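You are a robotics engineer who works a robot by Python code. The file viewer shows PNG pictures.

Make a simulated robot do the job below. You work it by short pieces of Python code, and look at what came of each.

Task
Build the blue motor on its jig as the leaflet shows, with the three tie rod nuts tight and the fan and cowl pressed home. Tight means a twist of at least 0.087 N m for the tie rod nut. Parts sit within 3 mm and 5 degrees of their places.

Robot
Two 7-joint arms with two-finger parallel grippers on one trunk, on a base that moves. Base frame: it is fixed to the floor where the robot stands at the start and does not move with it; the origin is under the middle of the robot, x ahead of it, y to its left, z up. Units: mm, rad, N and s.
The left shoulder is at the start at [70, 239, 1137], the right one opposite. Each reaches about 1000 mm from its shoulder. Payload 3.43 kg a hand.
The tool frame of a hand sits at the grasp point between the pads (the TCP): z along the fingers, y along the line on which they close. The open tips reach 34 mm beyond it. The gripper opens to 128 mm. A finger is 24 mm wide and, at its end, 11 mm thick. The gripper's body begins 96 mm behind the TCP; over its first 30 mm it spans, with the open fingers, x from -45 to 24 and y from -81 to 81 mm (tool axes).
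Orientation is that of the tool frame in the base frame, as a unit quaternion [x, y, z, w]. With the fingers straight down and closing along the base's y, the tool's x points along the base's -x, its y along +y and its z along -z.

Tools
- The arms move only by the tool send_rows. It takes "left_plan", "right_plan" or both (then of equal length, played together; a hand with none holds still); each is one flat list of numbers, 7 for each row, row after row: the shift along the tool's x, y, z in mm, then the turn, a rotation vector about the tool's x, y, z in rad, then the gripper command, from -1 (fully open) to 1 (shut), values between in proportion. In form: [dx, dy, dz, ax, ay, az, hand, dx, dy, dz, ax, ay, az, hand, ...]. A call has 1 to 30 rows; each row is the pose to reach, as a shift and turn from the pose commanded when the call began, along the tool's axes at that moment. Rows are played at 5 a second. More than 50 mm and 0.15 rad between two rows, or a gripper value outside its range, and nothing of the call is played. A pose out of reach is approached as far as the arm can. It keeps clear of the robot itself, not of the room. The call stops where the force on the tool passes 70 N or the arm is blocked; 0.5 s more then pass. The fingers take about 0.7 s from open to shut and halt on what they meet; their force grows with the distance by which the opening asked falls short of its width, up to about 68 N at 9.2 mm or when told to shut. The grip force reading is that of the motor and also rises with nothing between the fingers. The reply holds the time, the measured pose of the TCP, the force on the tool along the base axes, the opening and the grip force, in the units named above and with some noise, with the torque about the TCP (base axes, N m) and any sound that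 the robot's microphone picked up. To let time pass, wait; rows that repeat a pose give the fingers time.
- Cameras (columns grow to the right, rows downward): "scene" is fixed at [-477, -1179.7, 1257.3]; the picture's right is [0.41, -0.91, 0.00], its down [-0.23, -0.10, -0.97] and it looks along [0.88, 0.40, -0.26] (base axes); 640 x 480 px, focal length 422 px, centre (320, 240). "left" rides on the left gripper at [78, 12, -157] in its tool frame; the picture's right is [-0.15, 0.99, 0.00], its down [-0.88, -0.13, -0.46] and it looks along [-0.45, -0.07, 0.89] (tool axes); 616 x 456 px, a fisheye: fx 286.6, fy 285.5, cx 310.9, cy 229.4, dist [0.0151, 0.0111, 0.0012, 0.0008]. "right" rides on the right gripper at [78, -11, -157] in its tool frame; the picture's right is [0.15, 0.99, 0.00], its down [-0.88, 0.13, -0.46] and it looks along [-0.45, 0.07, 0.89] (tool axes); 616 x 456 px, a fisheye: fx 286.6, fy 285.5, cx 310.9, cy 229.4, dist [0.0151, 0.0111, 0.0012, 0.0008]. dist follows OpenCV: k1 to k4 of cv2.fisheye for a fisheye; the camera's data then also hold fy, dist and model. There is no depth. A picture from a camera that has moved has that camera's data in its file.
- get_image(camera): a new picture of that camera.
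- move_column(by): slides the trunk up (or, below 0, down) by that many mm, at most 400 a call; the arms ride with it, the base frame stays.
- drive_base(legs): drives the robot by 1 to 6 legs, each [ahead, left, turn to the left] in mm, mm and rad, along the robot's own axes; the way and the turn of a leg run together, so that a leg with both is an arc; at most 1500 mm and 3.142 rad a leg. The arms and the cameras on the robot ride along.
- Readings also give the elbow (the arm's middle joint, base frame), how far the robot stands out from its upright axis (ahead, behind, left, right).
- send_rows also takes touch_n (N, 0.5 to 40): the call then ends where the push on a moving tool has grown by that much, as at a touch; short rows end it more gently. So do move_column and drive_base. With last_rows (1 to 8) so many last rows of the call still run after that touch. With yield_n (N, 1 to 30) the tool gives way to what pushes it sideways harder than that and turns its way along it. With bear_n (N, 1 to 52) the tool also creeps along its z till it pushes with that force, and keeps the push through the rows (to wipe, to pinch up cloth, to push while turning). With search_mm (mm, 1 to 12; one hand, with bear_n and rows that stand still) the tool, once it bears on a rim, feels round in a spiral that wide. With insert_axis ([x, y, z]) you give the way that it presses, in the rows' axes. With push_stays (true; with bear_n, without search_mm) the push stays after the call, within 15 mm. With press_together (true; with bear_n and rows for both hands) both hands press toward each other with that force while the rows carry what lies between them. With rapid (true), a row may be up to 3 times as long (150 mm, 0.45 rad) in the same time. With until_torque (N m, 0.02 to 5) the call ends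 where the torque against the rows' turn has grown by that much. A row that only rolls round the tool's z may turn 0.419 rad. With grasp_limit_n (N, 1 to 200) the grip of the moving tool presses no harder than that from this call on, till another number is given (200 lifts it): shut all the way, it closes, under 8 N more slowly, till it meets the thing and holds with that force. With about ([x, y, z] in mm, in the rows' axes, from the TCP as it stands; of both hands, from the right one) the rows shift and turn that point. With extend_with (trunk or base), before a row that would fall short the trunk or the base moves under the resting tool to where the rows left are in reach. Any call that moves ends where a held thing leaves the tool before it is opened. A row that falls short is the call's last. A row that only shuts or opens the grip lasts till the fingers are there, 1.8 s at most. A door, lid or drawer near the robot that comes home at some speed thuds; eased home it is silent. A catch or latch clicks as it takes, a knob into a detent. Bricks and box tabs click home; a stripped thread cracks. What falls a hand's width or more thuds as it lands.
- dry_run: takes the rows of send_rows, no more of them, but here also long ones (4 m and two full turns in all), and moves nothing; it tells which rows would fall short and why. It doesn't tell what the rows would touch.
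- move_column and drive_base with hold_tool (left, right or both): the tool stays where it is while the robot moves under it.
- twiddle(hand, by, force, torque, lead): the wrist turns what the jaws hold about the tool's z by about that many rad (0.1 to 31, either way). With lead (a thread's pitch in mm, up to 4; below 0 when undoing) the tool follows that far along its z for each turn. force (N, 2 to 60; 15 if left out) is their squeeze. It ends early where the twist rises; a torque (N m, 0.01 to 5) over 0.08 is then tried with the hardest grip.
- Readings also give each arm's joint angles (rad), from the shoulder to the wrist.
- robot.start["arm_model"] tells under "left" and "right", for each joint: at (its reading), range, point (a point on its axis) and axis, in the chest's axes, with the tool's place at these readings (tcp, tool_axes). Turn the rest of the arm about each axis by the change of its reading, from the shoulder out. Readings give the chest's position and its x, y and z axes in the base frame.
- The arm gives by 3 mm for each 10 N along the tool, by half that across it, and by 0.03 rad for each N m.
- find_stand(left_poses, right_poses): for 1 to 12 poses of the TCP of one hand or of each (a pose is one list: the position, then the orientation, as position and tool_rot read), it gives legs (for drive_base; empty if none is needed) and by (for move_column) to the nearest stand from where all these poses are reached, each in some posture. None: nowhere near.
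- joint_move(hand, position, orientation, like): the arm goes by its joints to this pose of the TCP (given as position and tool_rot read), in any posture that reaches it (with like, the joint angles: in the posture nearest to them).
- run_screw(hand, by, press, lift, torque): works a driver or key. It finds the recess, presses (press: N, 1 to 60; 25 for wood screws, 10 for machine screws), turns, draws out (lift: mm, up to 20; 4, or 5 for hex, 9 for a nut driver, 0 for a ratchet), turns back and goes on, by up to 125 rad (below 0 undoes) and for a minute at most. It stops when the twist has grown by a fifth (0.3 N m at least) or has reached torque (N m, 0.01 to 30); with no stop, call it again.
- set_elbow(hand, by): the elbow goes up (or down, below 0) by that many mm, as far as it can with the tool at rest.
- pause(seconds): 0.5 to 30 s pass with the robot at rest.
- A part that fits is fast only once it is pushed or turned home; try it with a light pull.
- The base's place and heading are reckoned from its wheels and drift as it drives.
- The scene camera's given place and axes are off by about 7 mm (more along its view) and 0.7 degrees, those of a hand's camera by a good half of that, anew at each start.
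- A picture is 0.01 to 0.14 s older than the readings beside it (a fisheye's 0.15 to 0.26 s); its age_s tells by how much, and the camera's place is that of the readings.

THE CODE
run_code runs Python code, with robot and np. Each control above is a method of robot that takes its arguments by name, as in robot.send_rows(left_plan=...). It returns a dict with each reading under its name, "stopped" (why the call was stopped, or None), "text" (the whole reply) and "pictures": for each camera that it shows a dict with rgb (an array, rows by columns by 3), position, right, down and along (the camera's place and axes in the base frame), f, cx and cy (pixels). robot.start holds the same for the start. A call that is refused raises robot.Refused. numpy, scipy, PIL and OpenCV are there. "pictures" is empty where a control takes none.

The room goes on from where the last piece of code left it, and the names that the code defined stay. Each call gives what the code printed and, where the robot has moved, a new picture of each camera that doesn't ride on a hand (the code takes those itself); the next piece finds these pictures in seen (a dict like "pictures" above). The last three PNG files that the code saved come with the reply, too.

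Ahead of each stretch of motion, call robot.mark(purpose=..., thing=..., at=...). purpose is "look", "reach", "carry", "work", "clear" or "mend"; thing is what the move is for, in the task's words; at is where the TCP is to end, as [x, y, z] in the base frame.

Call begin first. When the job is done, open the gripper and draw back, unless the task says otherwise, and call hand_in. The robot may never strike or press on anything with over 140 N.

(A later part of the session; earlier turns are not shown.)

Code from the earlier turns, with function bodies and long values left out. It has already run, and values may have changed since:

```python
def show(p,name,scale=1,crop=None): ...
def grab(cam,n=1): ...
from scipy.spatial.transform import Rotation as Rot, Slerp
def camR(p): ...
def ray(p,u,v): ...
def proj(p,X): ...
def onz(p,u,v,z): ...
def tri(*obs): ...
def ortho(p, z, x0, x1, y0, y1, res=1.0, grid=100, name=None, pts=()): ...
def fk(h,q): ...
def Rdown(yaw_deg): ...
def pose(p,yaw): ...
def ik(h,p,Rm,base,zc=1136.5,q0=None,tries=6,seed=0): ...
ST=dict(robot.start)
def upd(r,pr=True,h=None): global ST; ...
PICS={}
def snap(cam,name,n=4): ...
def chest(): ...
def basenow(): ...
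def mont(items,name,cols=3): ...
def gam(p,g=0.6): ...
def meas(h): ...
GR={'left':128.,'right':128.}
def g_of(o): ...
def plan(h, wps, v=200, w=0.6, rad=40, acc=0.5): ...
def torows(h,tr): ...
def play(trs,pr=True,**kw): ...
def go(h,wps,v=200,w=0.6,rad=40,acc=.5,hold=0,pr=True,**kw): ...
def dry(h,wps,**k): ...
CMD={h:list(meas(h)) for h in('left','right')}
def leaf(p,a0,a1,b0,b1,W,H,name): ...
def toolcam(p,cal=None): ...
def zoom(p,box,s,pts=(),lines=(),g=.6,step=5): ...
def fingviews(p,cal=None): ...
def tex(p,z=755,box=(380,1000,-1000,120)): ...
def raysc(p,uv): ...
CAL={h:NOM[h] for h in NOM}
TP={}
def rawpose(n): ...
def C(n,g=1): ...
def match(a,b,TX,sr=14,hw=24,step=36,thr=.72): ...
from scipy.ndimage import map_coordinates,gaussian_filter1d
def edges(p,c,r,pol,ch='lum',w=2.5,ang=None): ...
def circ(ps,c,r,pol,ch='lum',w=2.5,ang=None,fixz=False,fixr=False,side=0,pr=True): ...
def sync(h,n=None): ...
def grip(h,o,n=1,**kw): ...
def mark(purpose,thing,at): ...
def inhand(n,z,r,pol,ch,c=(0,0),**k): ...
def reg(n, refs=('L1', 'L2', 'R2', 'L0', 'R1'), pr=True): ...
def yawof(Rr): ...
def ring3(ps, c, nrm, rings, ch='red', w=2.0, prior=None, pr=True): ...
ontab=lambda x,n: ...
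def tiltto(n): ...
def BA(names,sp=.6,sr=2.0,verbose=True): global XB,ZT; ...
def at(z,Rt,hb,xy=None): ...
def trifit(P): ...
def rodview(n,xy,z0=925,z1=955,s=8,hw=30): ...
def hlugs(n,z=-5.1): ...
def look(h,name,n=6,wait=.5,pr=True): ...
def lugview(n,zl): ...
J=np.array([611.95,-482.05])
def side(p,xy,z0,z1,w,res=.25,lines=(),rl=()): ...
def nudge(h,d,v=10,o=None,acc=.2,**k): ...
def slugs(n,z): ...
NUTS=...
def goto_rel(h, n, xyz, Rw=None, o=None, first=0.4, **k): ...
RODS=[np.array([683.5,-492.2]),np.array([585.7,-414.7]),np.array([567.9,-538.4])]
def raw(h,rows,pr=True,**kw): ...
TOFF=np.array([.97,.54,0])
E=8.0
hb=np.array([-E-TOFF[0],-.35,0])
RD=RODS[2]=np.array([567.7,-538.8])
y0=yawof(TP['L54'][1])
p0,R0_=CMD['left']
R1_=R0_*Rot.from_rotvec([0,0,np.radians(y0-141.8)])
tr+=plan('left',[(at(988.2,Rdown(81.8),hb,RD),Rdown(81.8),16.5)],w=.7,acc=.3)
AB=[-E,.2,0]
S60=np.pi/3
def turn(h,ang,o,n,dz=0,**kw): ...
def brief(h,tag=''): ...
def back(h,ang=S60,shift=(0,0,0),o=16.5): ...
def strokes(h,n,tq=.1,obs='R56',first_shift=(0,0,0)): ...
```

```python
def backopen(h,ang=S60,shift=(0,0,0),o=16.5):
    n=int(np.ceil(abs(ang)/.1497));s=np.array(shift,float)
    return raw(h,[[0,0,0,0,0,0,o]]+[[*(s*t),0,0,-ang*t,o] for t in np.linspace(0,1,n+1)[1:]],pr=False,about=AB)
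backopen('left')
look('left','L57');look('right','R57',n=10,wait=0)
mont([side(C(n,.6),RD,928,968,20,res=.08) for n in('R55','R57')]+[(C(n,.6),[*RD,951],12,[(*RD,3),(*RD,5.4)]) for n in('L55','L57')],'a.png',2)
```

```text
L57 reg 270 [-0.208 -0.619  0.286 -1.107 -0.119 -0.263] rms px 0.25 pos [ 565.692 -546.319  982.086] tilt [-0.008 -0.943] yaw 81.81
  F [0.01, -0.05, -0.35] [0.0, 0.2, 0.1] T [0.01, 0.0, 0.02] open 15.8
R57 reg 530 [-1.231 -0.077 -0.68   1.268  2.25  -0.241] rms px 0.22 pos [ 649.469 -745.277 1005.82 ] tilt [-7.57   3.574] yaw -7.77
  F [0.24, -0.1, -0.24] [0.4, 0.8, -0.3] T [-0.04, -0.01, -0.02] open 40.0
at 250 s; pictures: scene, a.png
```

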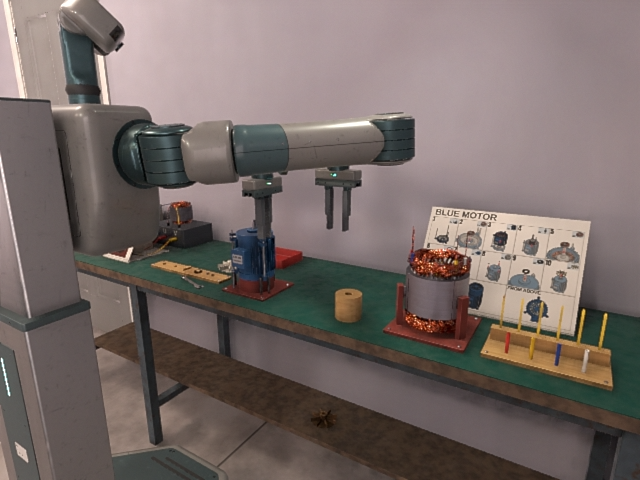

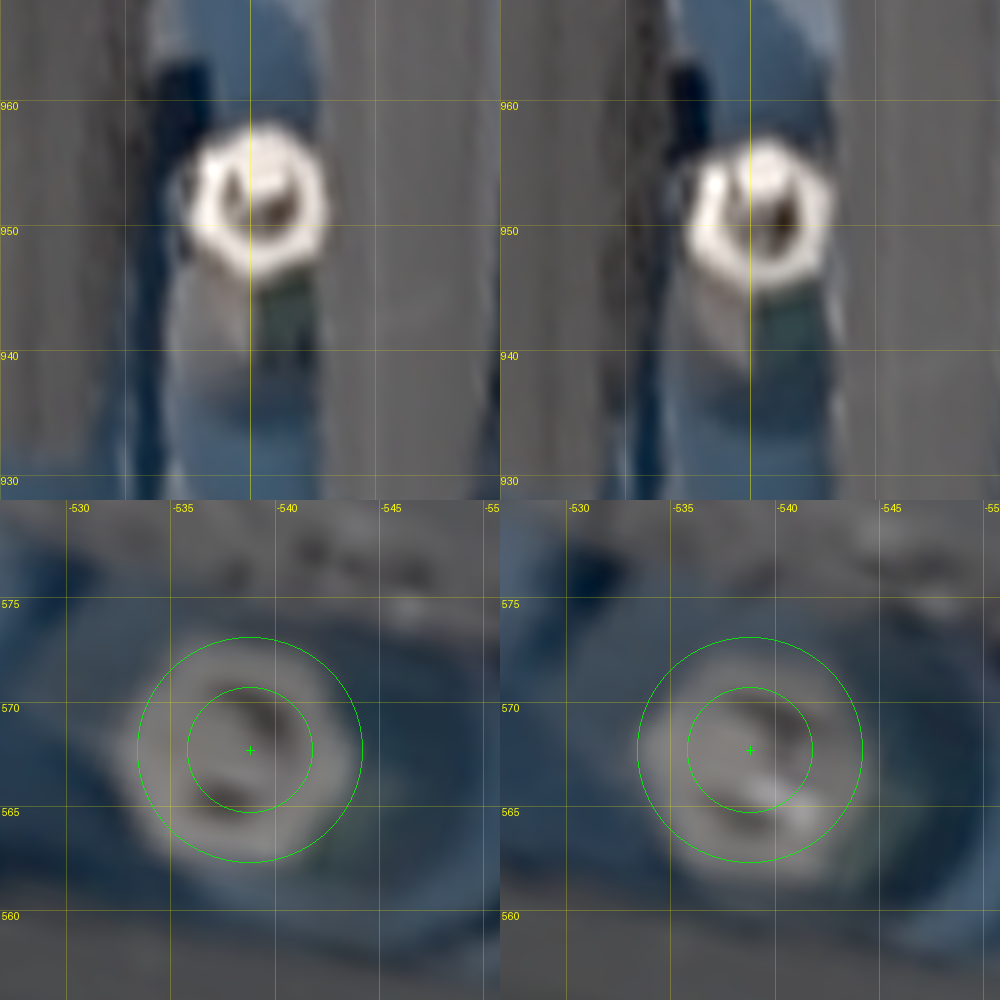

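```python
raw('left',[[0,-.3,0,0,0,0,16.5],[0,-.3,0,0,0,0,0]],pr=False)
r=turn('left',S60,0,7,until_torque=.1);brief('left')
if not r['stopped']: r=strokes('left',14,obs='R57')
```

```text
t 253.6 [561.6, -541.3, 981.9] yaw 21.9 F [2.9, -4.5, 0.4] T [-0.12, -0.05, 0.01] o 9.1 32.9  
0 [1.9, 1.0, 0.5] 9.1 t 259.1 [560.9, -541.0, 982.1] yaw 21.8 F [2.1, -2.7, -0.3] T [-0.1, -0.05, -0.04] o 9.1 32.3  
1 [-1.2, 0.3, 0.1] 9.3 t 264.6 [561.8, -540.4, 981.4] yaw 22.1 F [4.0, -3.4, -0.6] T [-0.06, -0.15, -0.02] o 9.3 23.6  
2 [-2.8, 2.8, -0.3] 9.1 t 270.8 [561.8, -542.2, 981.7] yaw 22.4 F [2.2, 1.0, -0.4] T [0.0, -0.01, 0.01] o 9.0 31.7  
3 [-0.8, -1.1, 0.1] 9.0 t 275.7 [561.1, -541.9, 982.5] yaw 21.9 F [-2.1, -1.6, -0.1] T [-0.08, 0.06, 0.01] o 9.0 34.3  
4 [-2.2, 0.7, 0.2] 9.1 t 280.8 [561.7, -541.7, 983.1] yaw 22.3 F [1.7, -0.7, -0.2] T [-0.04, -0.11, -0.01] o 9.1 30.1  
5 [-2.1, 0.0, 0.2] 9.4 t 286.1 [561.3, -542.1, 981.3] yaw 22.3 F [-2.1, 0.5, -0.7] T [-0.05, 0.01, 0.01] o 9.4 22.8  
6 [-2.0, 0.8, -0.4] 8.8 t 291.1 [561.5, -540.4, 981.8] yaw 22.3 F [-2.3, 0.2, 3.0] T [-0.02, 0.09, -0.02] o 8.8 30.9  
7 [-3.5, -0.9, 0.3] 8.9 t 295.9 [561.7, -541.8, 980.3] yaw 22.3 F [1.0, 1.9, 0.3] T [-0.05, -0.03, 0.02] o 8.8 31.9  
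8 [-2.6, 0.9, -0.1] 8.8 t 301.0 [561.4, -541.7, 983.2] yaw 22.0 F [1.1, 1.2, 3.0] T [0.08, -0.01, 0.03] o 8.8 32.0  
9 [-2.4, 0.8, -0.7] 8.8 t 306.1 [560.2, -540.6, 980.9] yaw 22.3 F [1.0, 1.7, -0.1] T [0.07, -0.04, 0.03] o 8.8 32.9  
10 [-2.4, 1.4, 0.3] 8.8 t 311.2 [560.3, -542.3, 982.9] yaw 22.0 F [-1.5, -1.1, 0.1] T [0.04, 0.03, 0.01] o 8.8 31.0  
11 [-2.1, 0.6, -0.5] 9.3 t 316.0 [559.8, -541.6, 982.9] yaw 22.0 F [-1.7, -1.4, -0.3] T [-0.02, 0.07, 0.0] o 9.2 23.8  
12 [-1.7, 0.4, -0.2] 9.1 t 321.0 [560.4, -542.4, 982.8] yaw 21.9 F [-1.3, -1.8, -0.4] T [0.02, -0.01, -0.02] o 9.0 35.0  
13 [-1.6, 0.5, -0.5] 9.1 t 325.8 [561.0, -541.8, 982.8] yaw 22.3 F [1.4, 0.6, 0.1] T [0.05, -0.04, 0.01] o 9.1 33.0
at 326 s; pictures: scene, a.png
```

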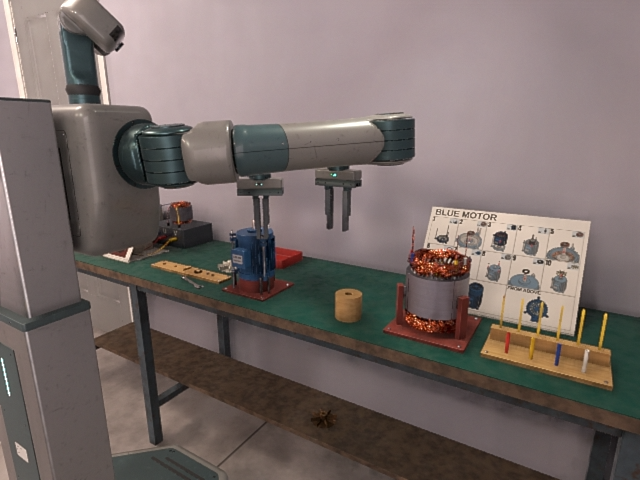

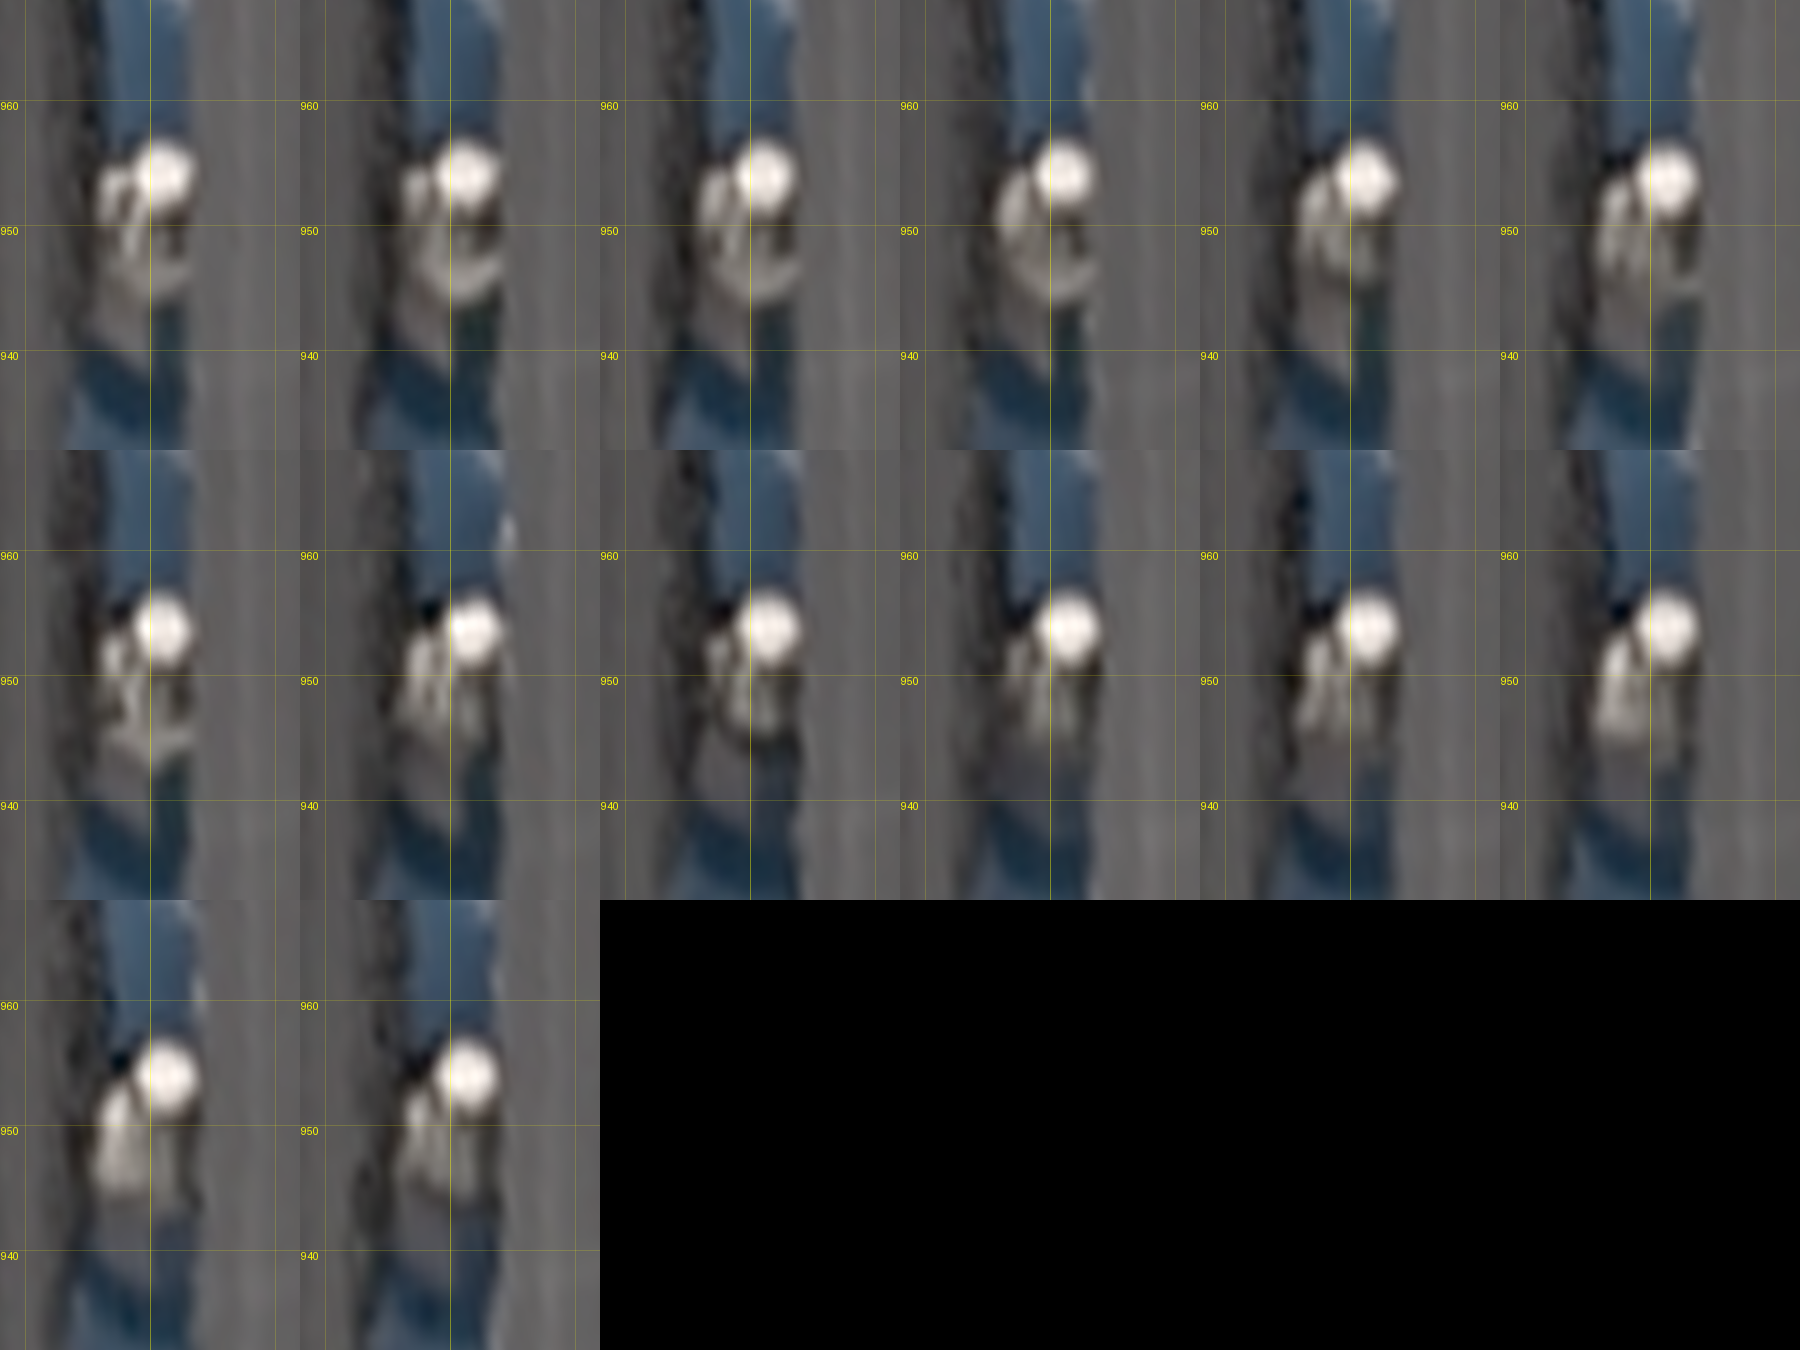

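```python
r=strokes('left',12,obs='R57')
```

```text
0 [-1.9, 0.7, -0.7] 9.1 t 330.9 [562.2, -542.0, 981.7] yaw 21.9 F [-0.7, -1.4, 0.0] T [-0.07, 0.01, -0.01] o 9.1 32.0  
1 [-1.4, 0.2, 1.0] 9.1 t 336.1 [560.7, -541.2, 983.0] yaw 21.9 F [-0.6, -3.0, 2.1] T [-0.08, -0.05, -0.03] o 9.0 33.4  
2 [-0.9, -0.7, -0.8] 9.1 t 340.9 [560.8, -542.0, 980.8] yaw 22.1 F [-0.2, -1.7, -0.7] T [0.0, 0.07, 0.0] o 9.1 32.5  
3 [-1.9, 0.9, 0.9] 9.1 t 346.0 [561.0, -540.9, 981.6] yaw 22.3 F [-2.2, 0.5, -0.3] T [-0.05, 0.14, 0.04] o 9.1 33.3  
4 [-2.2, 0.5, -0.2] 9.0 t 351.1 [560.7, -540.9, 982.1] yaw 22.3 F [1.8, -1.1, -0.6] T [-0.09, -0.05, 0.01] o 9.0 34.8  
5 [-2.0, 0.3, 0.0] 9.2 t 356.2 [560.8, -541.0, 982.5] yaw 22.3 F [-2.2, -2.7, 0.2] T [-0.08, 0.06, 0.02] o 9.2 23.3  
6 [-2.3, 1.3, 0.0] 9.3 t 361.3 [561.4, -541.5, 981.9] yaw 22.4 F [0.9, 1.8, -0.5] T [0.04, -0.03, 0.03] o 9.3 21.5  
7 [-1.8, 0.3, 0.5] 9.3 t 366.6 [561.4, -540.7, 980.7] yaw 22.0 F [2.4, -0.4, -0.6] T [0.0, -0.07, 0.03] o 9.3 21.1  
8 [-2.0, 0.5, 0.0] 9.2 t 371.8 [560.6, -541.3, 981.6] yaw 22.3 F [2.7, 0.3, 0.4] T [-0.04, -0.06, 0.04] o 9.2 30.7  
9 [-2.8, 0.5, 0.6] 9.2 t 376.3 [562.8, -544.6, 982.3] yaw 54.1 F [-1.9, 1.4, 0.2] T [-0.01, 0.02, -0.02] o 9.2 30.9 stopped in row 4 (left hand): the torque grew by the amount asked; the commanded pose is now the measured one
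at 376 s; pictures: scene, a.png
```

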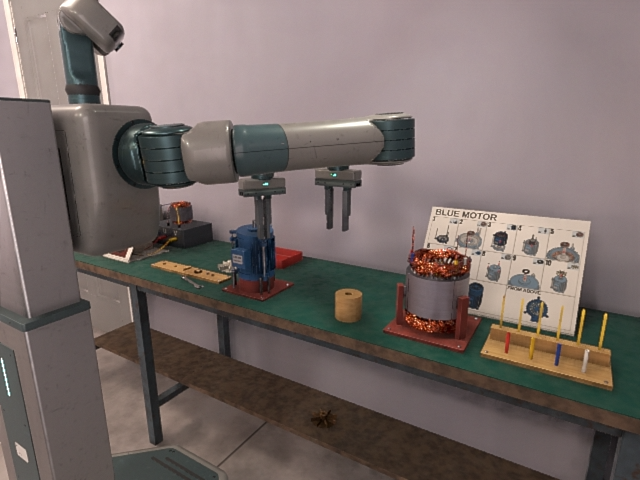

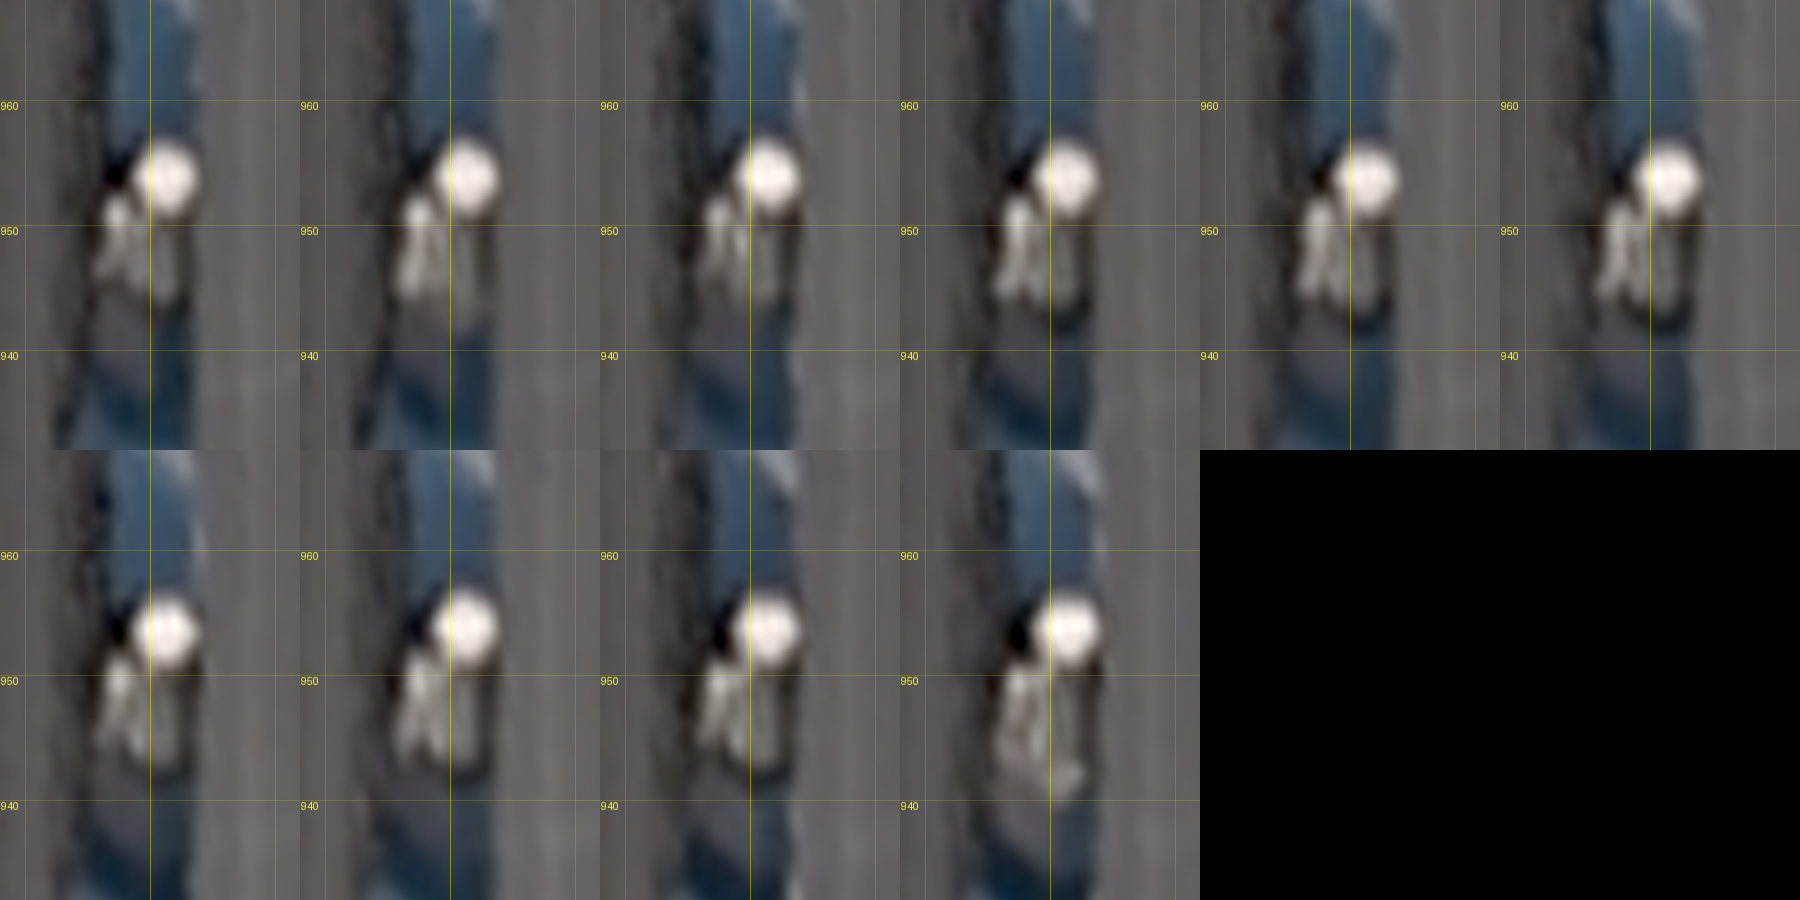

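```python
grip('left',0,pr=False,grasp_limit_n=200);brief('left','grip')
r=turn('left',.5,0,25,until_torque=.18);brief('left','tight');print(r['text'])
upd(robot.pause(seconds=.5),False);brief('left')
```

```text
grip t 376.8 [562.9, -544.5, 982.3] yaw 54.1 F [-1.7, 0.9, -0.1] T [0.07, 0.09, 0.08] o 8.8 68.1  
tight t 382.2 [560.2, -540.9, 982.6] yaw 25.3 F [1.9, 0.1, 0.6] T [0.02, -0.01, 0.04] o 8.7 68.1  
time_s: 382.2
left_position: [560.2, -540.9, 982.6]
left_tool_rot: [-0.219, 0.976, 0.0, 0.002]
left_wrist_force: [1.9, 0.1, 0.6]
left_ft_torque: [0.02, -0.01, 0.04]
left_opening: 8.7
left_grip_force: 68.1
left_joint angles: [1.56, -0.005, -1.543, 1.789, -1.583, 1.602, -0.754]
left_elbow: [644.8, -214.9, 1210.8]
right_position: [650.9, -745.3, 1006.3]
right_tool_rot: [0.069, 0.998, 0.001, -0.003]
right_wrist_force: [0.1, -0.5, 0.2]
right_ft_torque: [-0.02, 0.02, -0.01]
right_opening: 40.0
right_grip_force: 0.1
right_joint angles: [1.689, 0.942, -1.649, 1.868, -1.497, 1.569, -2.234]
right_elbow: [382.4, -954.5, 1247.2]
left joints allow a turn about the tool's z of: [2.094, -3.84]
trunk travel left (down, up): [-695.0, 245.0]
robot x, y, heading: [118.1, -342.3, -0.151]
stands out: [636.0, 299.0, 299.0, 644.0]
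chest position: [129.7, -345.0, 1213.8]
chest axes: [[0.9888, -0.149, -0.0045], [0.149, 0.9888, 0.0018], [0.0042, -0.0025, 1.0]]
 t 382.7 [560.2, -540.9, 982.5] yaw 25.2 F [2.9, -1.2, 0.6] T [0.0, -0.11, -0.02] o 8.7 67.8
at 383 s; pictures: scene
```

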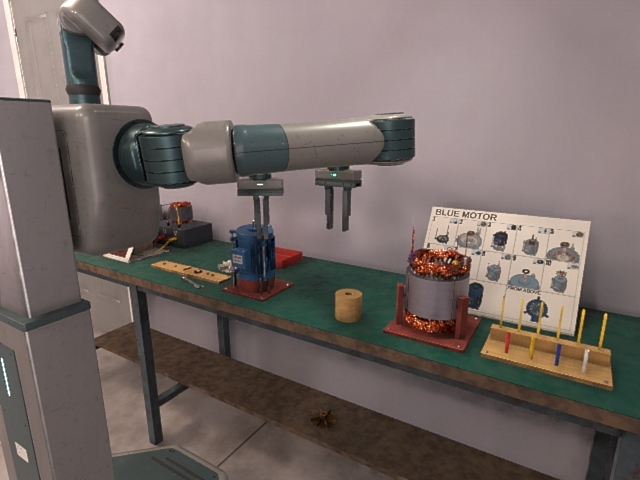

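```python
turn('left',.055,0,1)
backopen('left',shift=CMD['left'][1].inv().apply([.7,-.6,-.5]))
look('left','L58');look('right','R58',n=10,wait=0);S=snap('scene','S58',8)
mont([side(C(n,.6),RD,922,962,20,res=.08) for n in('R46','R57','R58')]+[(C(n,.6),[*RD,946],12,[(*RD,3),(*RD,5.4)]) for n in('L58',)],'a.png',3)
```

```text
L58 reg 270 [-0.996 -0.859 -0.113 -0.66   0.478  0.52 ] rms px 0.24 pos [ 567.404 -548.159  981.687] tilt [-2.511  3.164] yaw 81.78
  F [0.09, 0.1, 0.14] [-0.6, 0.0, 0.1] T [0.02, 0.02, -0.03] open 16.7
R58 reg 499 [-1.259 -0.092 -0.671  1.957  2.596  0.763] rms px 0.23 pos [ 649.441 -745.292 1005.829] tilt [-7.511  3.639] yaw -7.76
  F [0.14, -0.03, -0.41] [0.8, 0.2, 0.3] T [0.01, 0.01, -0.03] open 40.0
at 386 s; pictures: scene, a.png
```

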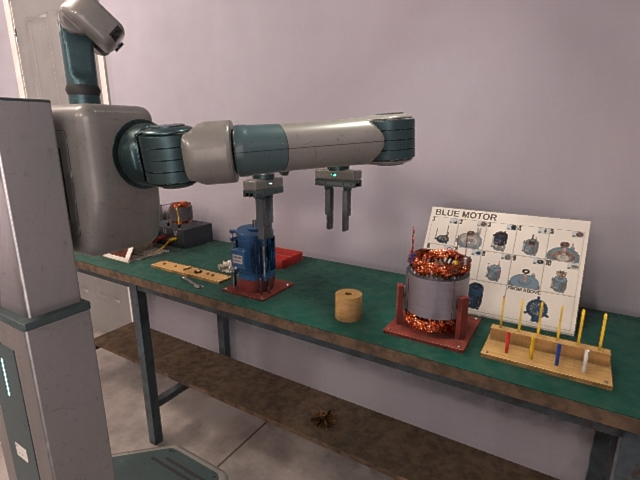

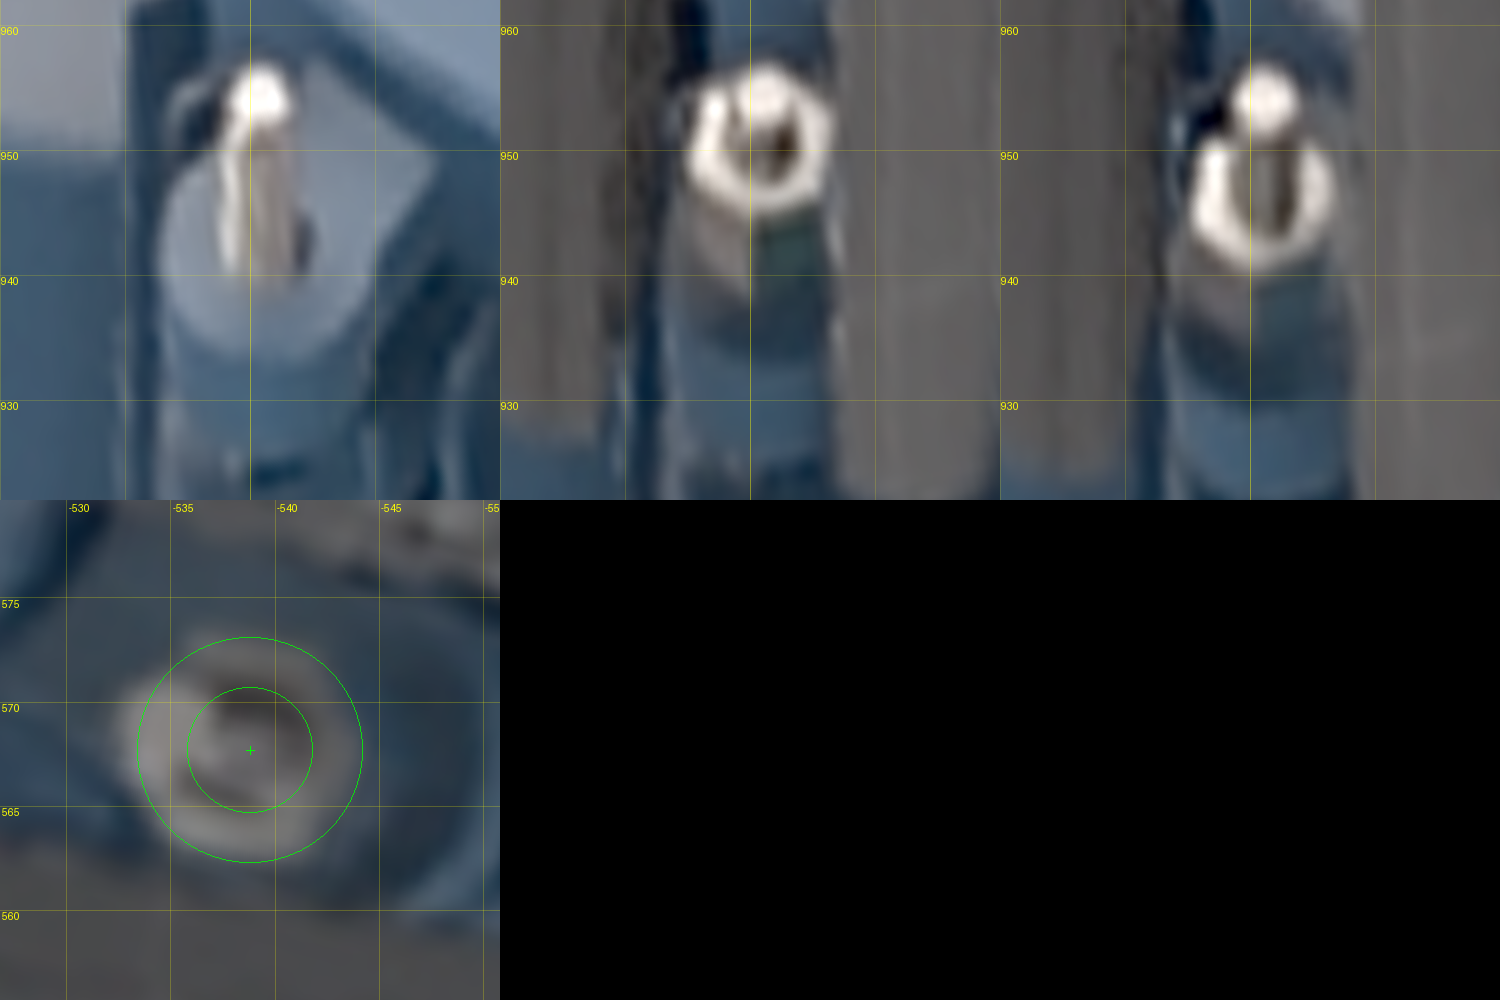

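```python
mont([side(C(n,.6),J,840,1000,90,res=.2) for n in('R46','R55','R57','R58')],'a.png',2)
mont([zoom(PICS[n],(222,212,286,262),14,step=10) for n in('S45','S58')],'b.png',2)
```

```text
at 386 s; pictures: a.png, b.png
```

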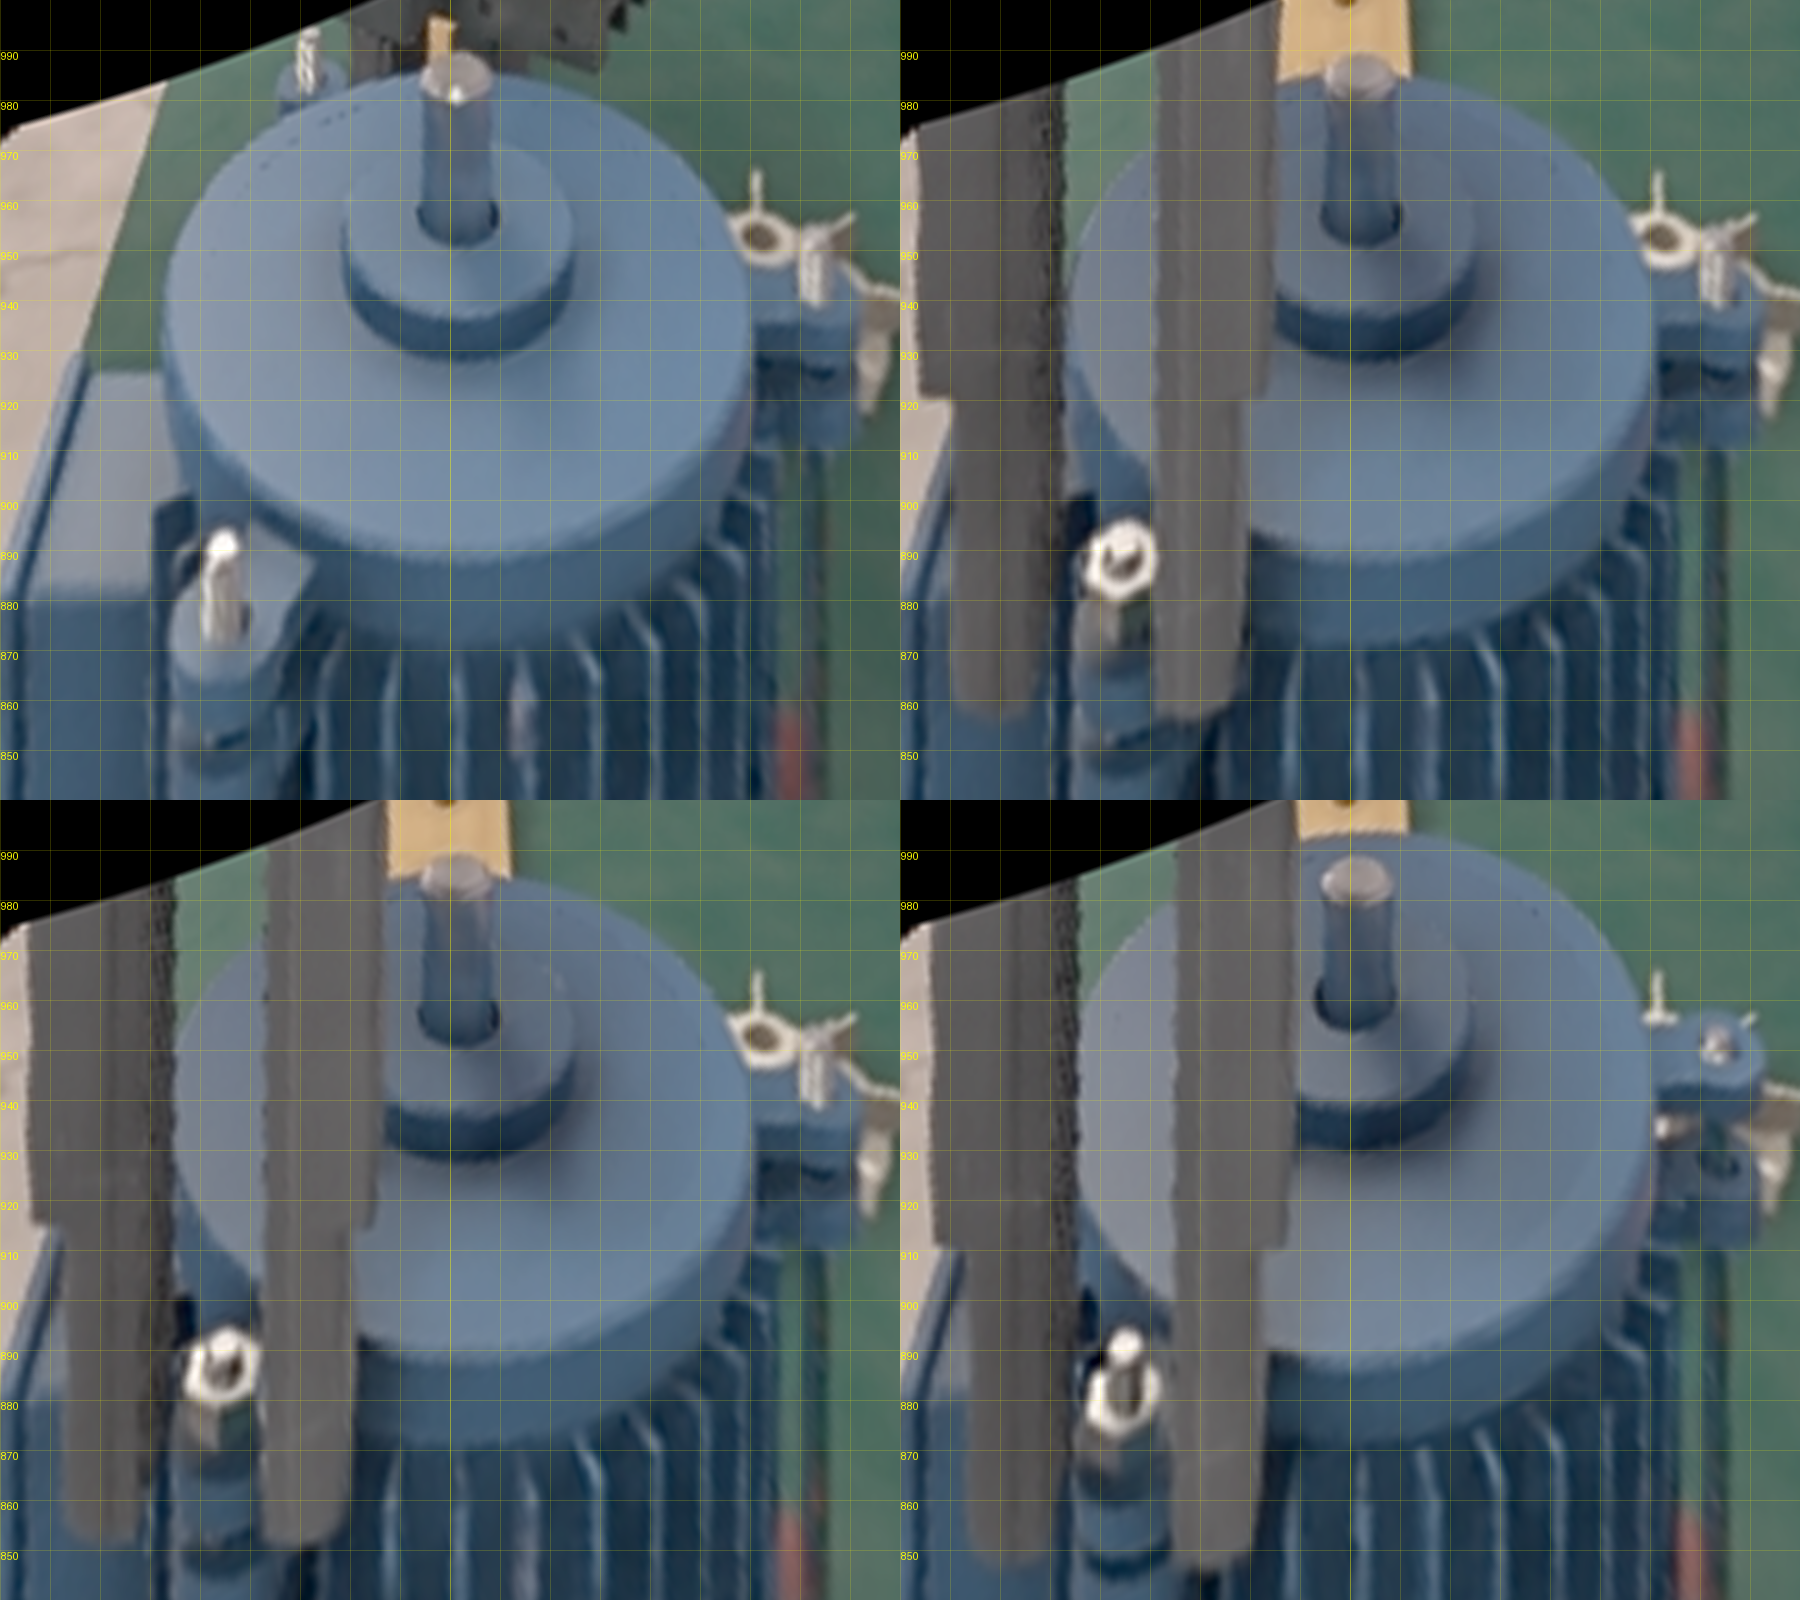

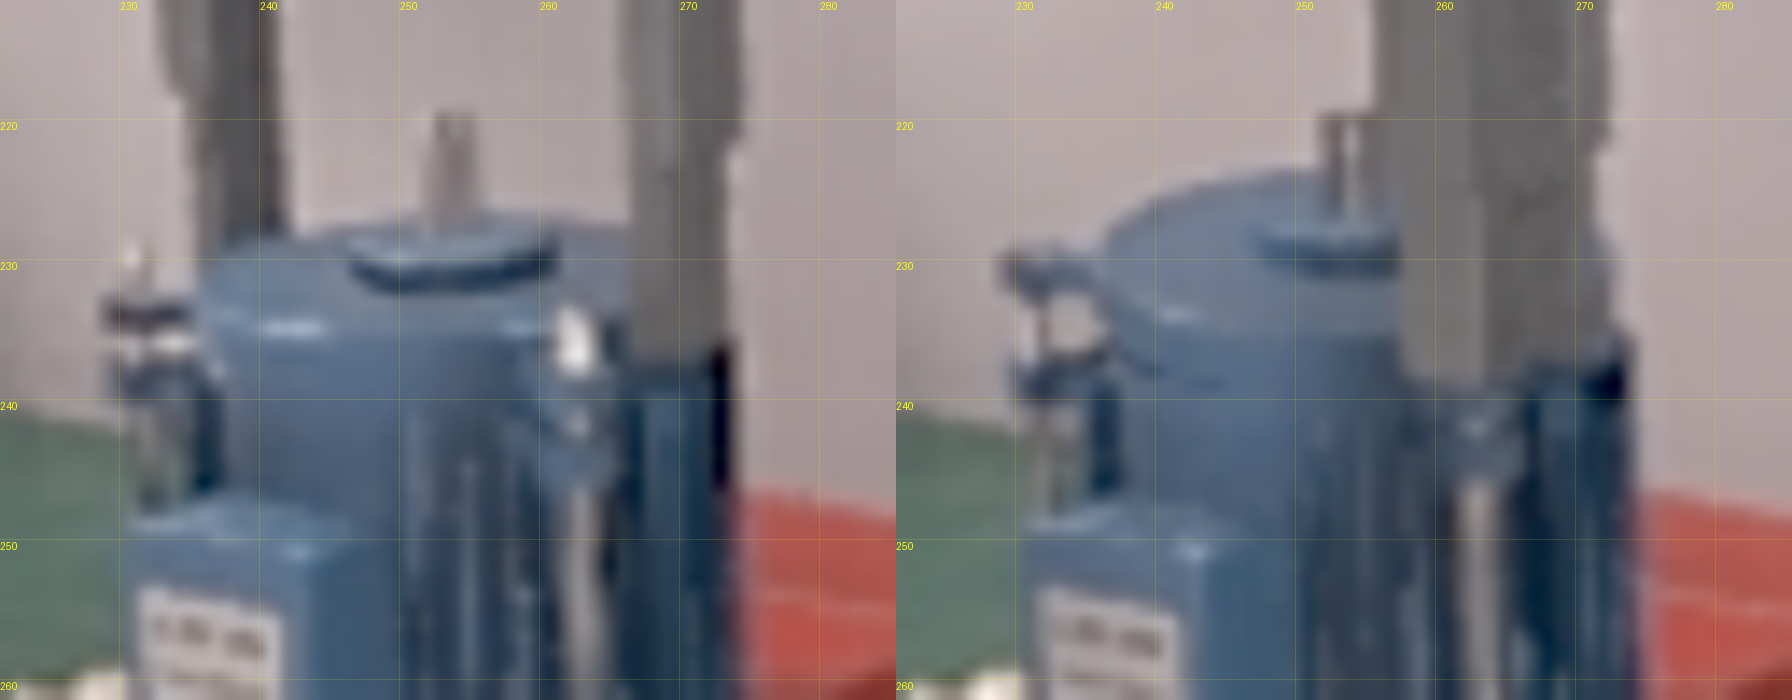

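```python
def faredge(p):
    im=np.array(side(p,J,965,1005,40,res=.2)).astype(float);b_=(im[...,2]-im[...,1])[:,300:390].mean(1) if 0 else None
    zs=[]
    for c in range(300,390,10):
        v=(im[...,2]-im[...,1])[:,c:c+10].mean(1);g=gaussian_filter1d(v,3,order=1);zs.append(1005-.2*g.argmax())
    return np.mean(zs)
print([ (n,round(faredge(C(n)),2)) for n in('R46','R55','R57','R58')]);FE=faredge(C('R57'))
mark('mend','tie rod nut',[*RD,982])
views=[]
for i in range(8):
    r=back('left',-S60,shift=CMD['left'][1].inv().apply([-1.1,.9,.3]) if i==0 else (0,0,0))
    if r['stopped'] or not 7.5<ST['left_opening']<11.8: brief('left','BACK');break
    r=turn('left',-S60,0,7,grasp_limit_n=20);p=C('R58');p['rgb']=grab('right',4)['rgb'];fe=faredge(p)-FE
    brief('left','%d edge %+.2f'%(i,fe));views.append(side(gam(p),J,840,1000,90,res=.4))
    if r['stopped'] or fe<.4: break
mont(views,'a.png',4)
```

```text
[('R46', np.float64(979.71)), ('R55', np.float64(979.4)), ('R57', np.float64(979.31)), ('R58', np.float64(988.49))]
0 edge +8.71 t 390.4 [566.9, -547.5, 981.4] yaw 82.1 F [-0.4, -2.7, 0.0] T [-0.16, -0.01, -0.02] o 9.0 23.5  
1 edge +7.60 t 395.3 [565.7, -545.8, 983.1] yaw 82.0 F [-0.5, 1.5, 2.7] T [0.0, 0.0, 0.01] o 8.9 37.0  
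2 edge +6.44 t 400.4 [565.6, -545.6, 982.5] yaw 82.1 F [-1.2, -2.2, 0.2] T [-0.05, 0.07, -0.02] o 9.0 32.8  
3 edge +5.18 t 405.7 [567.3, -547.0, 982.3] yaw 81.8 F [-1.0, -0.7, 0.3] T [-0.04, 0.11, 0.03] o 9.0 32.3  
4 edge +3.56 t 410.4 [565.6, -546.0, 981.5] yaw 82.0 F [0.4, 0.1, -0.2] T [-0.05, -0.01, -0.04] o 9.0 33.0  
5 edge +2.44 t 415.3 [566.1, -547.9, 982.7] yaw 82.2 F [-2.3, -4.0, 0.8] T [-0.06, 0.01, 0.02] o 9.3 24.3  
6 edge +1.33 t 420.9 [566.2, -545.8, 982.0] yaw 81.9 F [0.4, 2.1, 0.3] T [0.1, 0.09, 0.01] o 9.2 30.9  
7 edge +0.47 t 426.4 [566.1, -546.2, 982.3] yaw 81.9 F [-0.5, -2.2, -0.4] T [-0.09, 0.07, -0.02] o 9.0 37.8
at 426 s; pictures: scene, a.png
```

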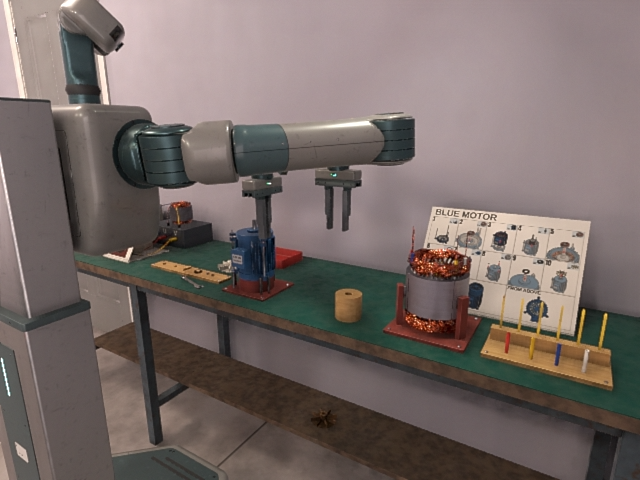

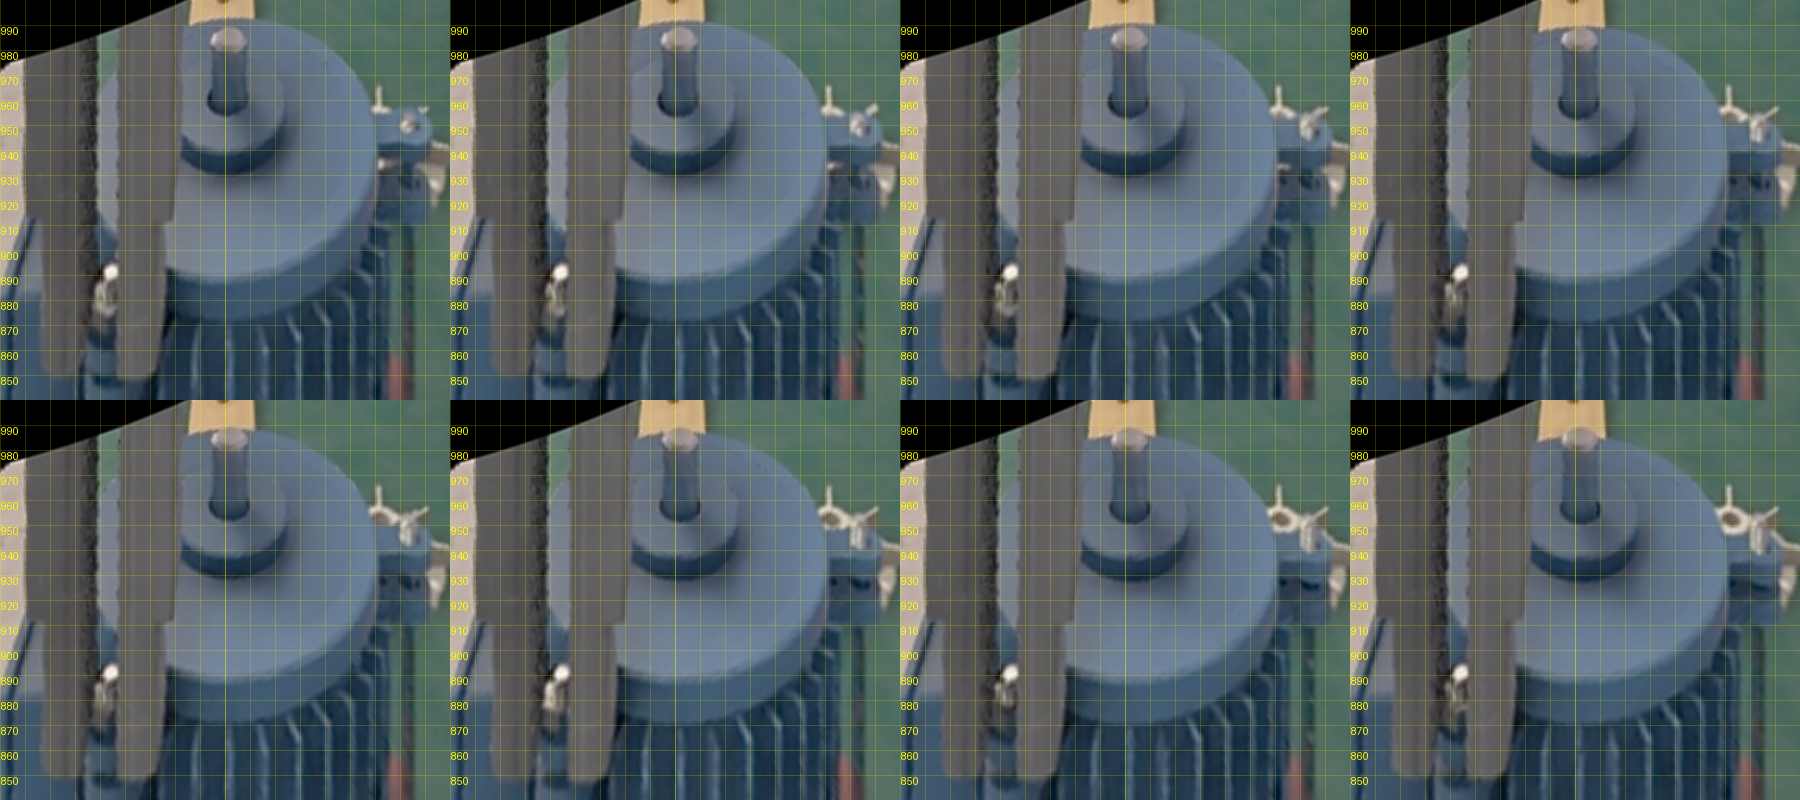

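```python
def fetch_nut(k,tag):
    Nk=NUTS[k][:2];p0=CMD['left'][0];y0=yawof(CMD['left'][1]);y0=y0+360 if y0<-95 else y0
    mark('reach','tie rod nut',[*Nk,805.5])
    tr=[(p0,CMD['left'][1],17)];GR['left']=17
    tr+=plan('left',[(p0+[0,0,18],None,17),([*(p0[:2]+.12*(Nk-p0[:2])),1050],Rdown(y0+.15*(231.8-y0)),19),([*(Nk+[0,-8]),1030],Rdown(y0+.65*(231.8-y0)),19),([*Nk,880],Rdown(231.8),19),([*Nk,820],None,19)],rad=[2,20,40,10],v=160,w=.72)
    play({'left':tr})
    look('left',tag,wait=1.5);c=circ([tag],[*Nk,771.1],3,1,'lum',w=1.5,fixz=True);return c
sync('left');c=fetch_nut(1,'L60');look('right','R60',wait=0);print(faredge(C('R60'))-FE)
mont([(C('L60',.6),c[:3],30,[(*c[:2],3)]),side(C('R60',.6),J,840,1000,90,res=.25)],'a.png')
```

```text
time_s: 432.8 | left_position: [634.7, -289.3, 820.4] | left_tool_rot: [0.899, 0.438, 0.0, -0.002] | left_wrist_force: [0.1, -1.0, 0.5] | left_ft_torque: [0.0, 0.01, 0.0] | left_opening: 17.1 | left_grip_force: 0.0 | left_joint angles: [1.316, 0.604, -1.695, 2.037, -1.887, 1.431, 2.525] | left joints allow a turn about the tool's z of: [5.585, -0.524]
left meas-cmd [-0.784  1.273  0.4  ] [3.598 1.747 2.643]
L60 reg 64 [ 1.359  1.242  0.102  0.749 -1.086 -0.703] rms px 0.31 pos [ 636.359 -288.258  820.702] tilt [0.303 2.535] yaw -128.06
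  F [0.16, 0.39, 0.04] [-0.1, -0.2, -0.7] T [0.01, -0.02, 0.05] open 17.1
circle [ 635.098 -290.46   771.1      3.135] mad 0.10 92
R60 reg 459 [-1.407 -0.059 -0.641  1.63   2.487  0.608] rms px 0.23 pos [ 649.393 -744.859 1005.959] tilt [-7.458  3.148] yaw -7.77
  F [-0.08, 0.05, 0.08] [-0.4, 0.6, -0.4] T [0.02, 0.0, -0.03] open 40.0
0.5111111111109494
at 434 s; pictures: scene, a.png
```

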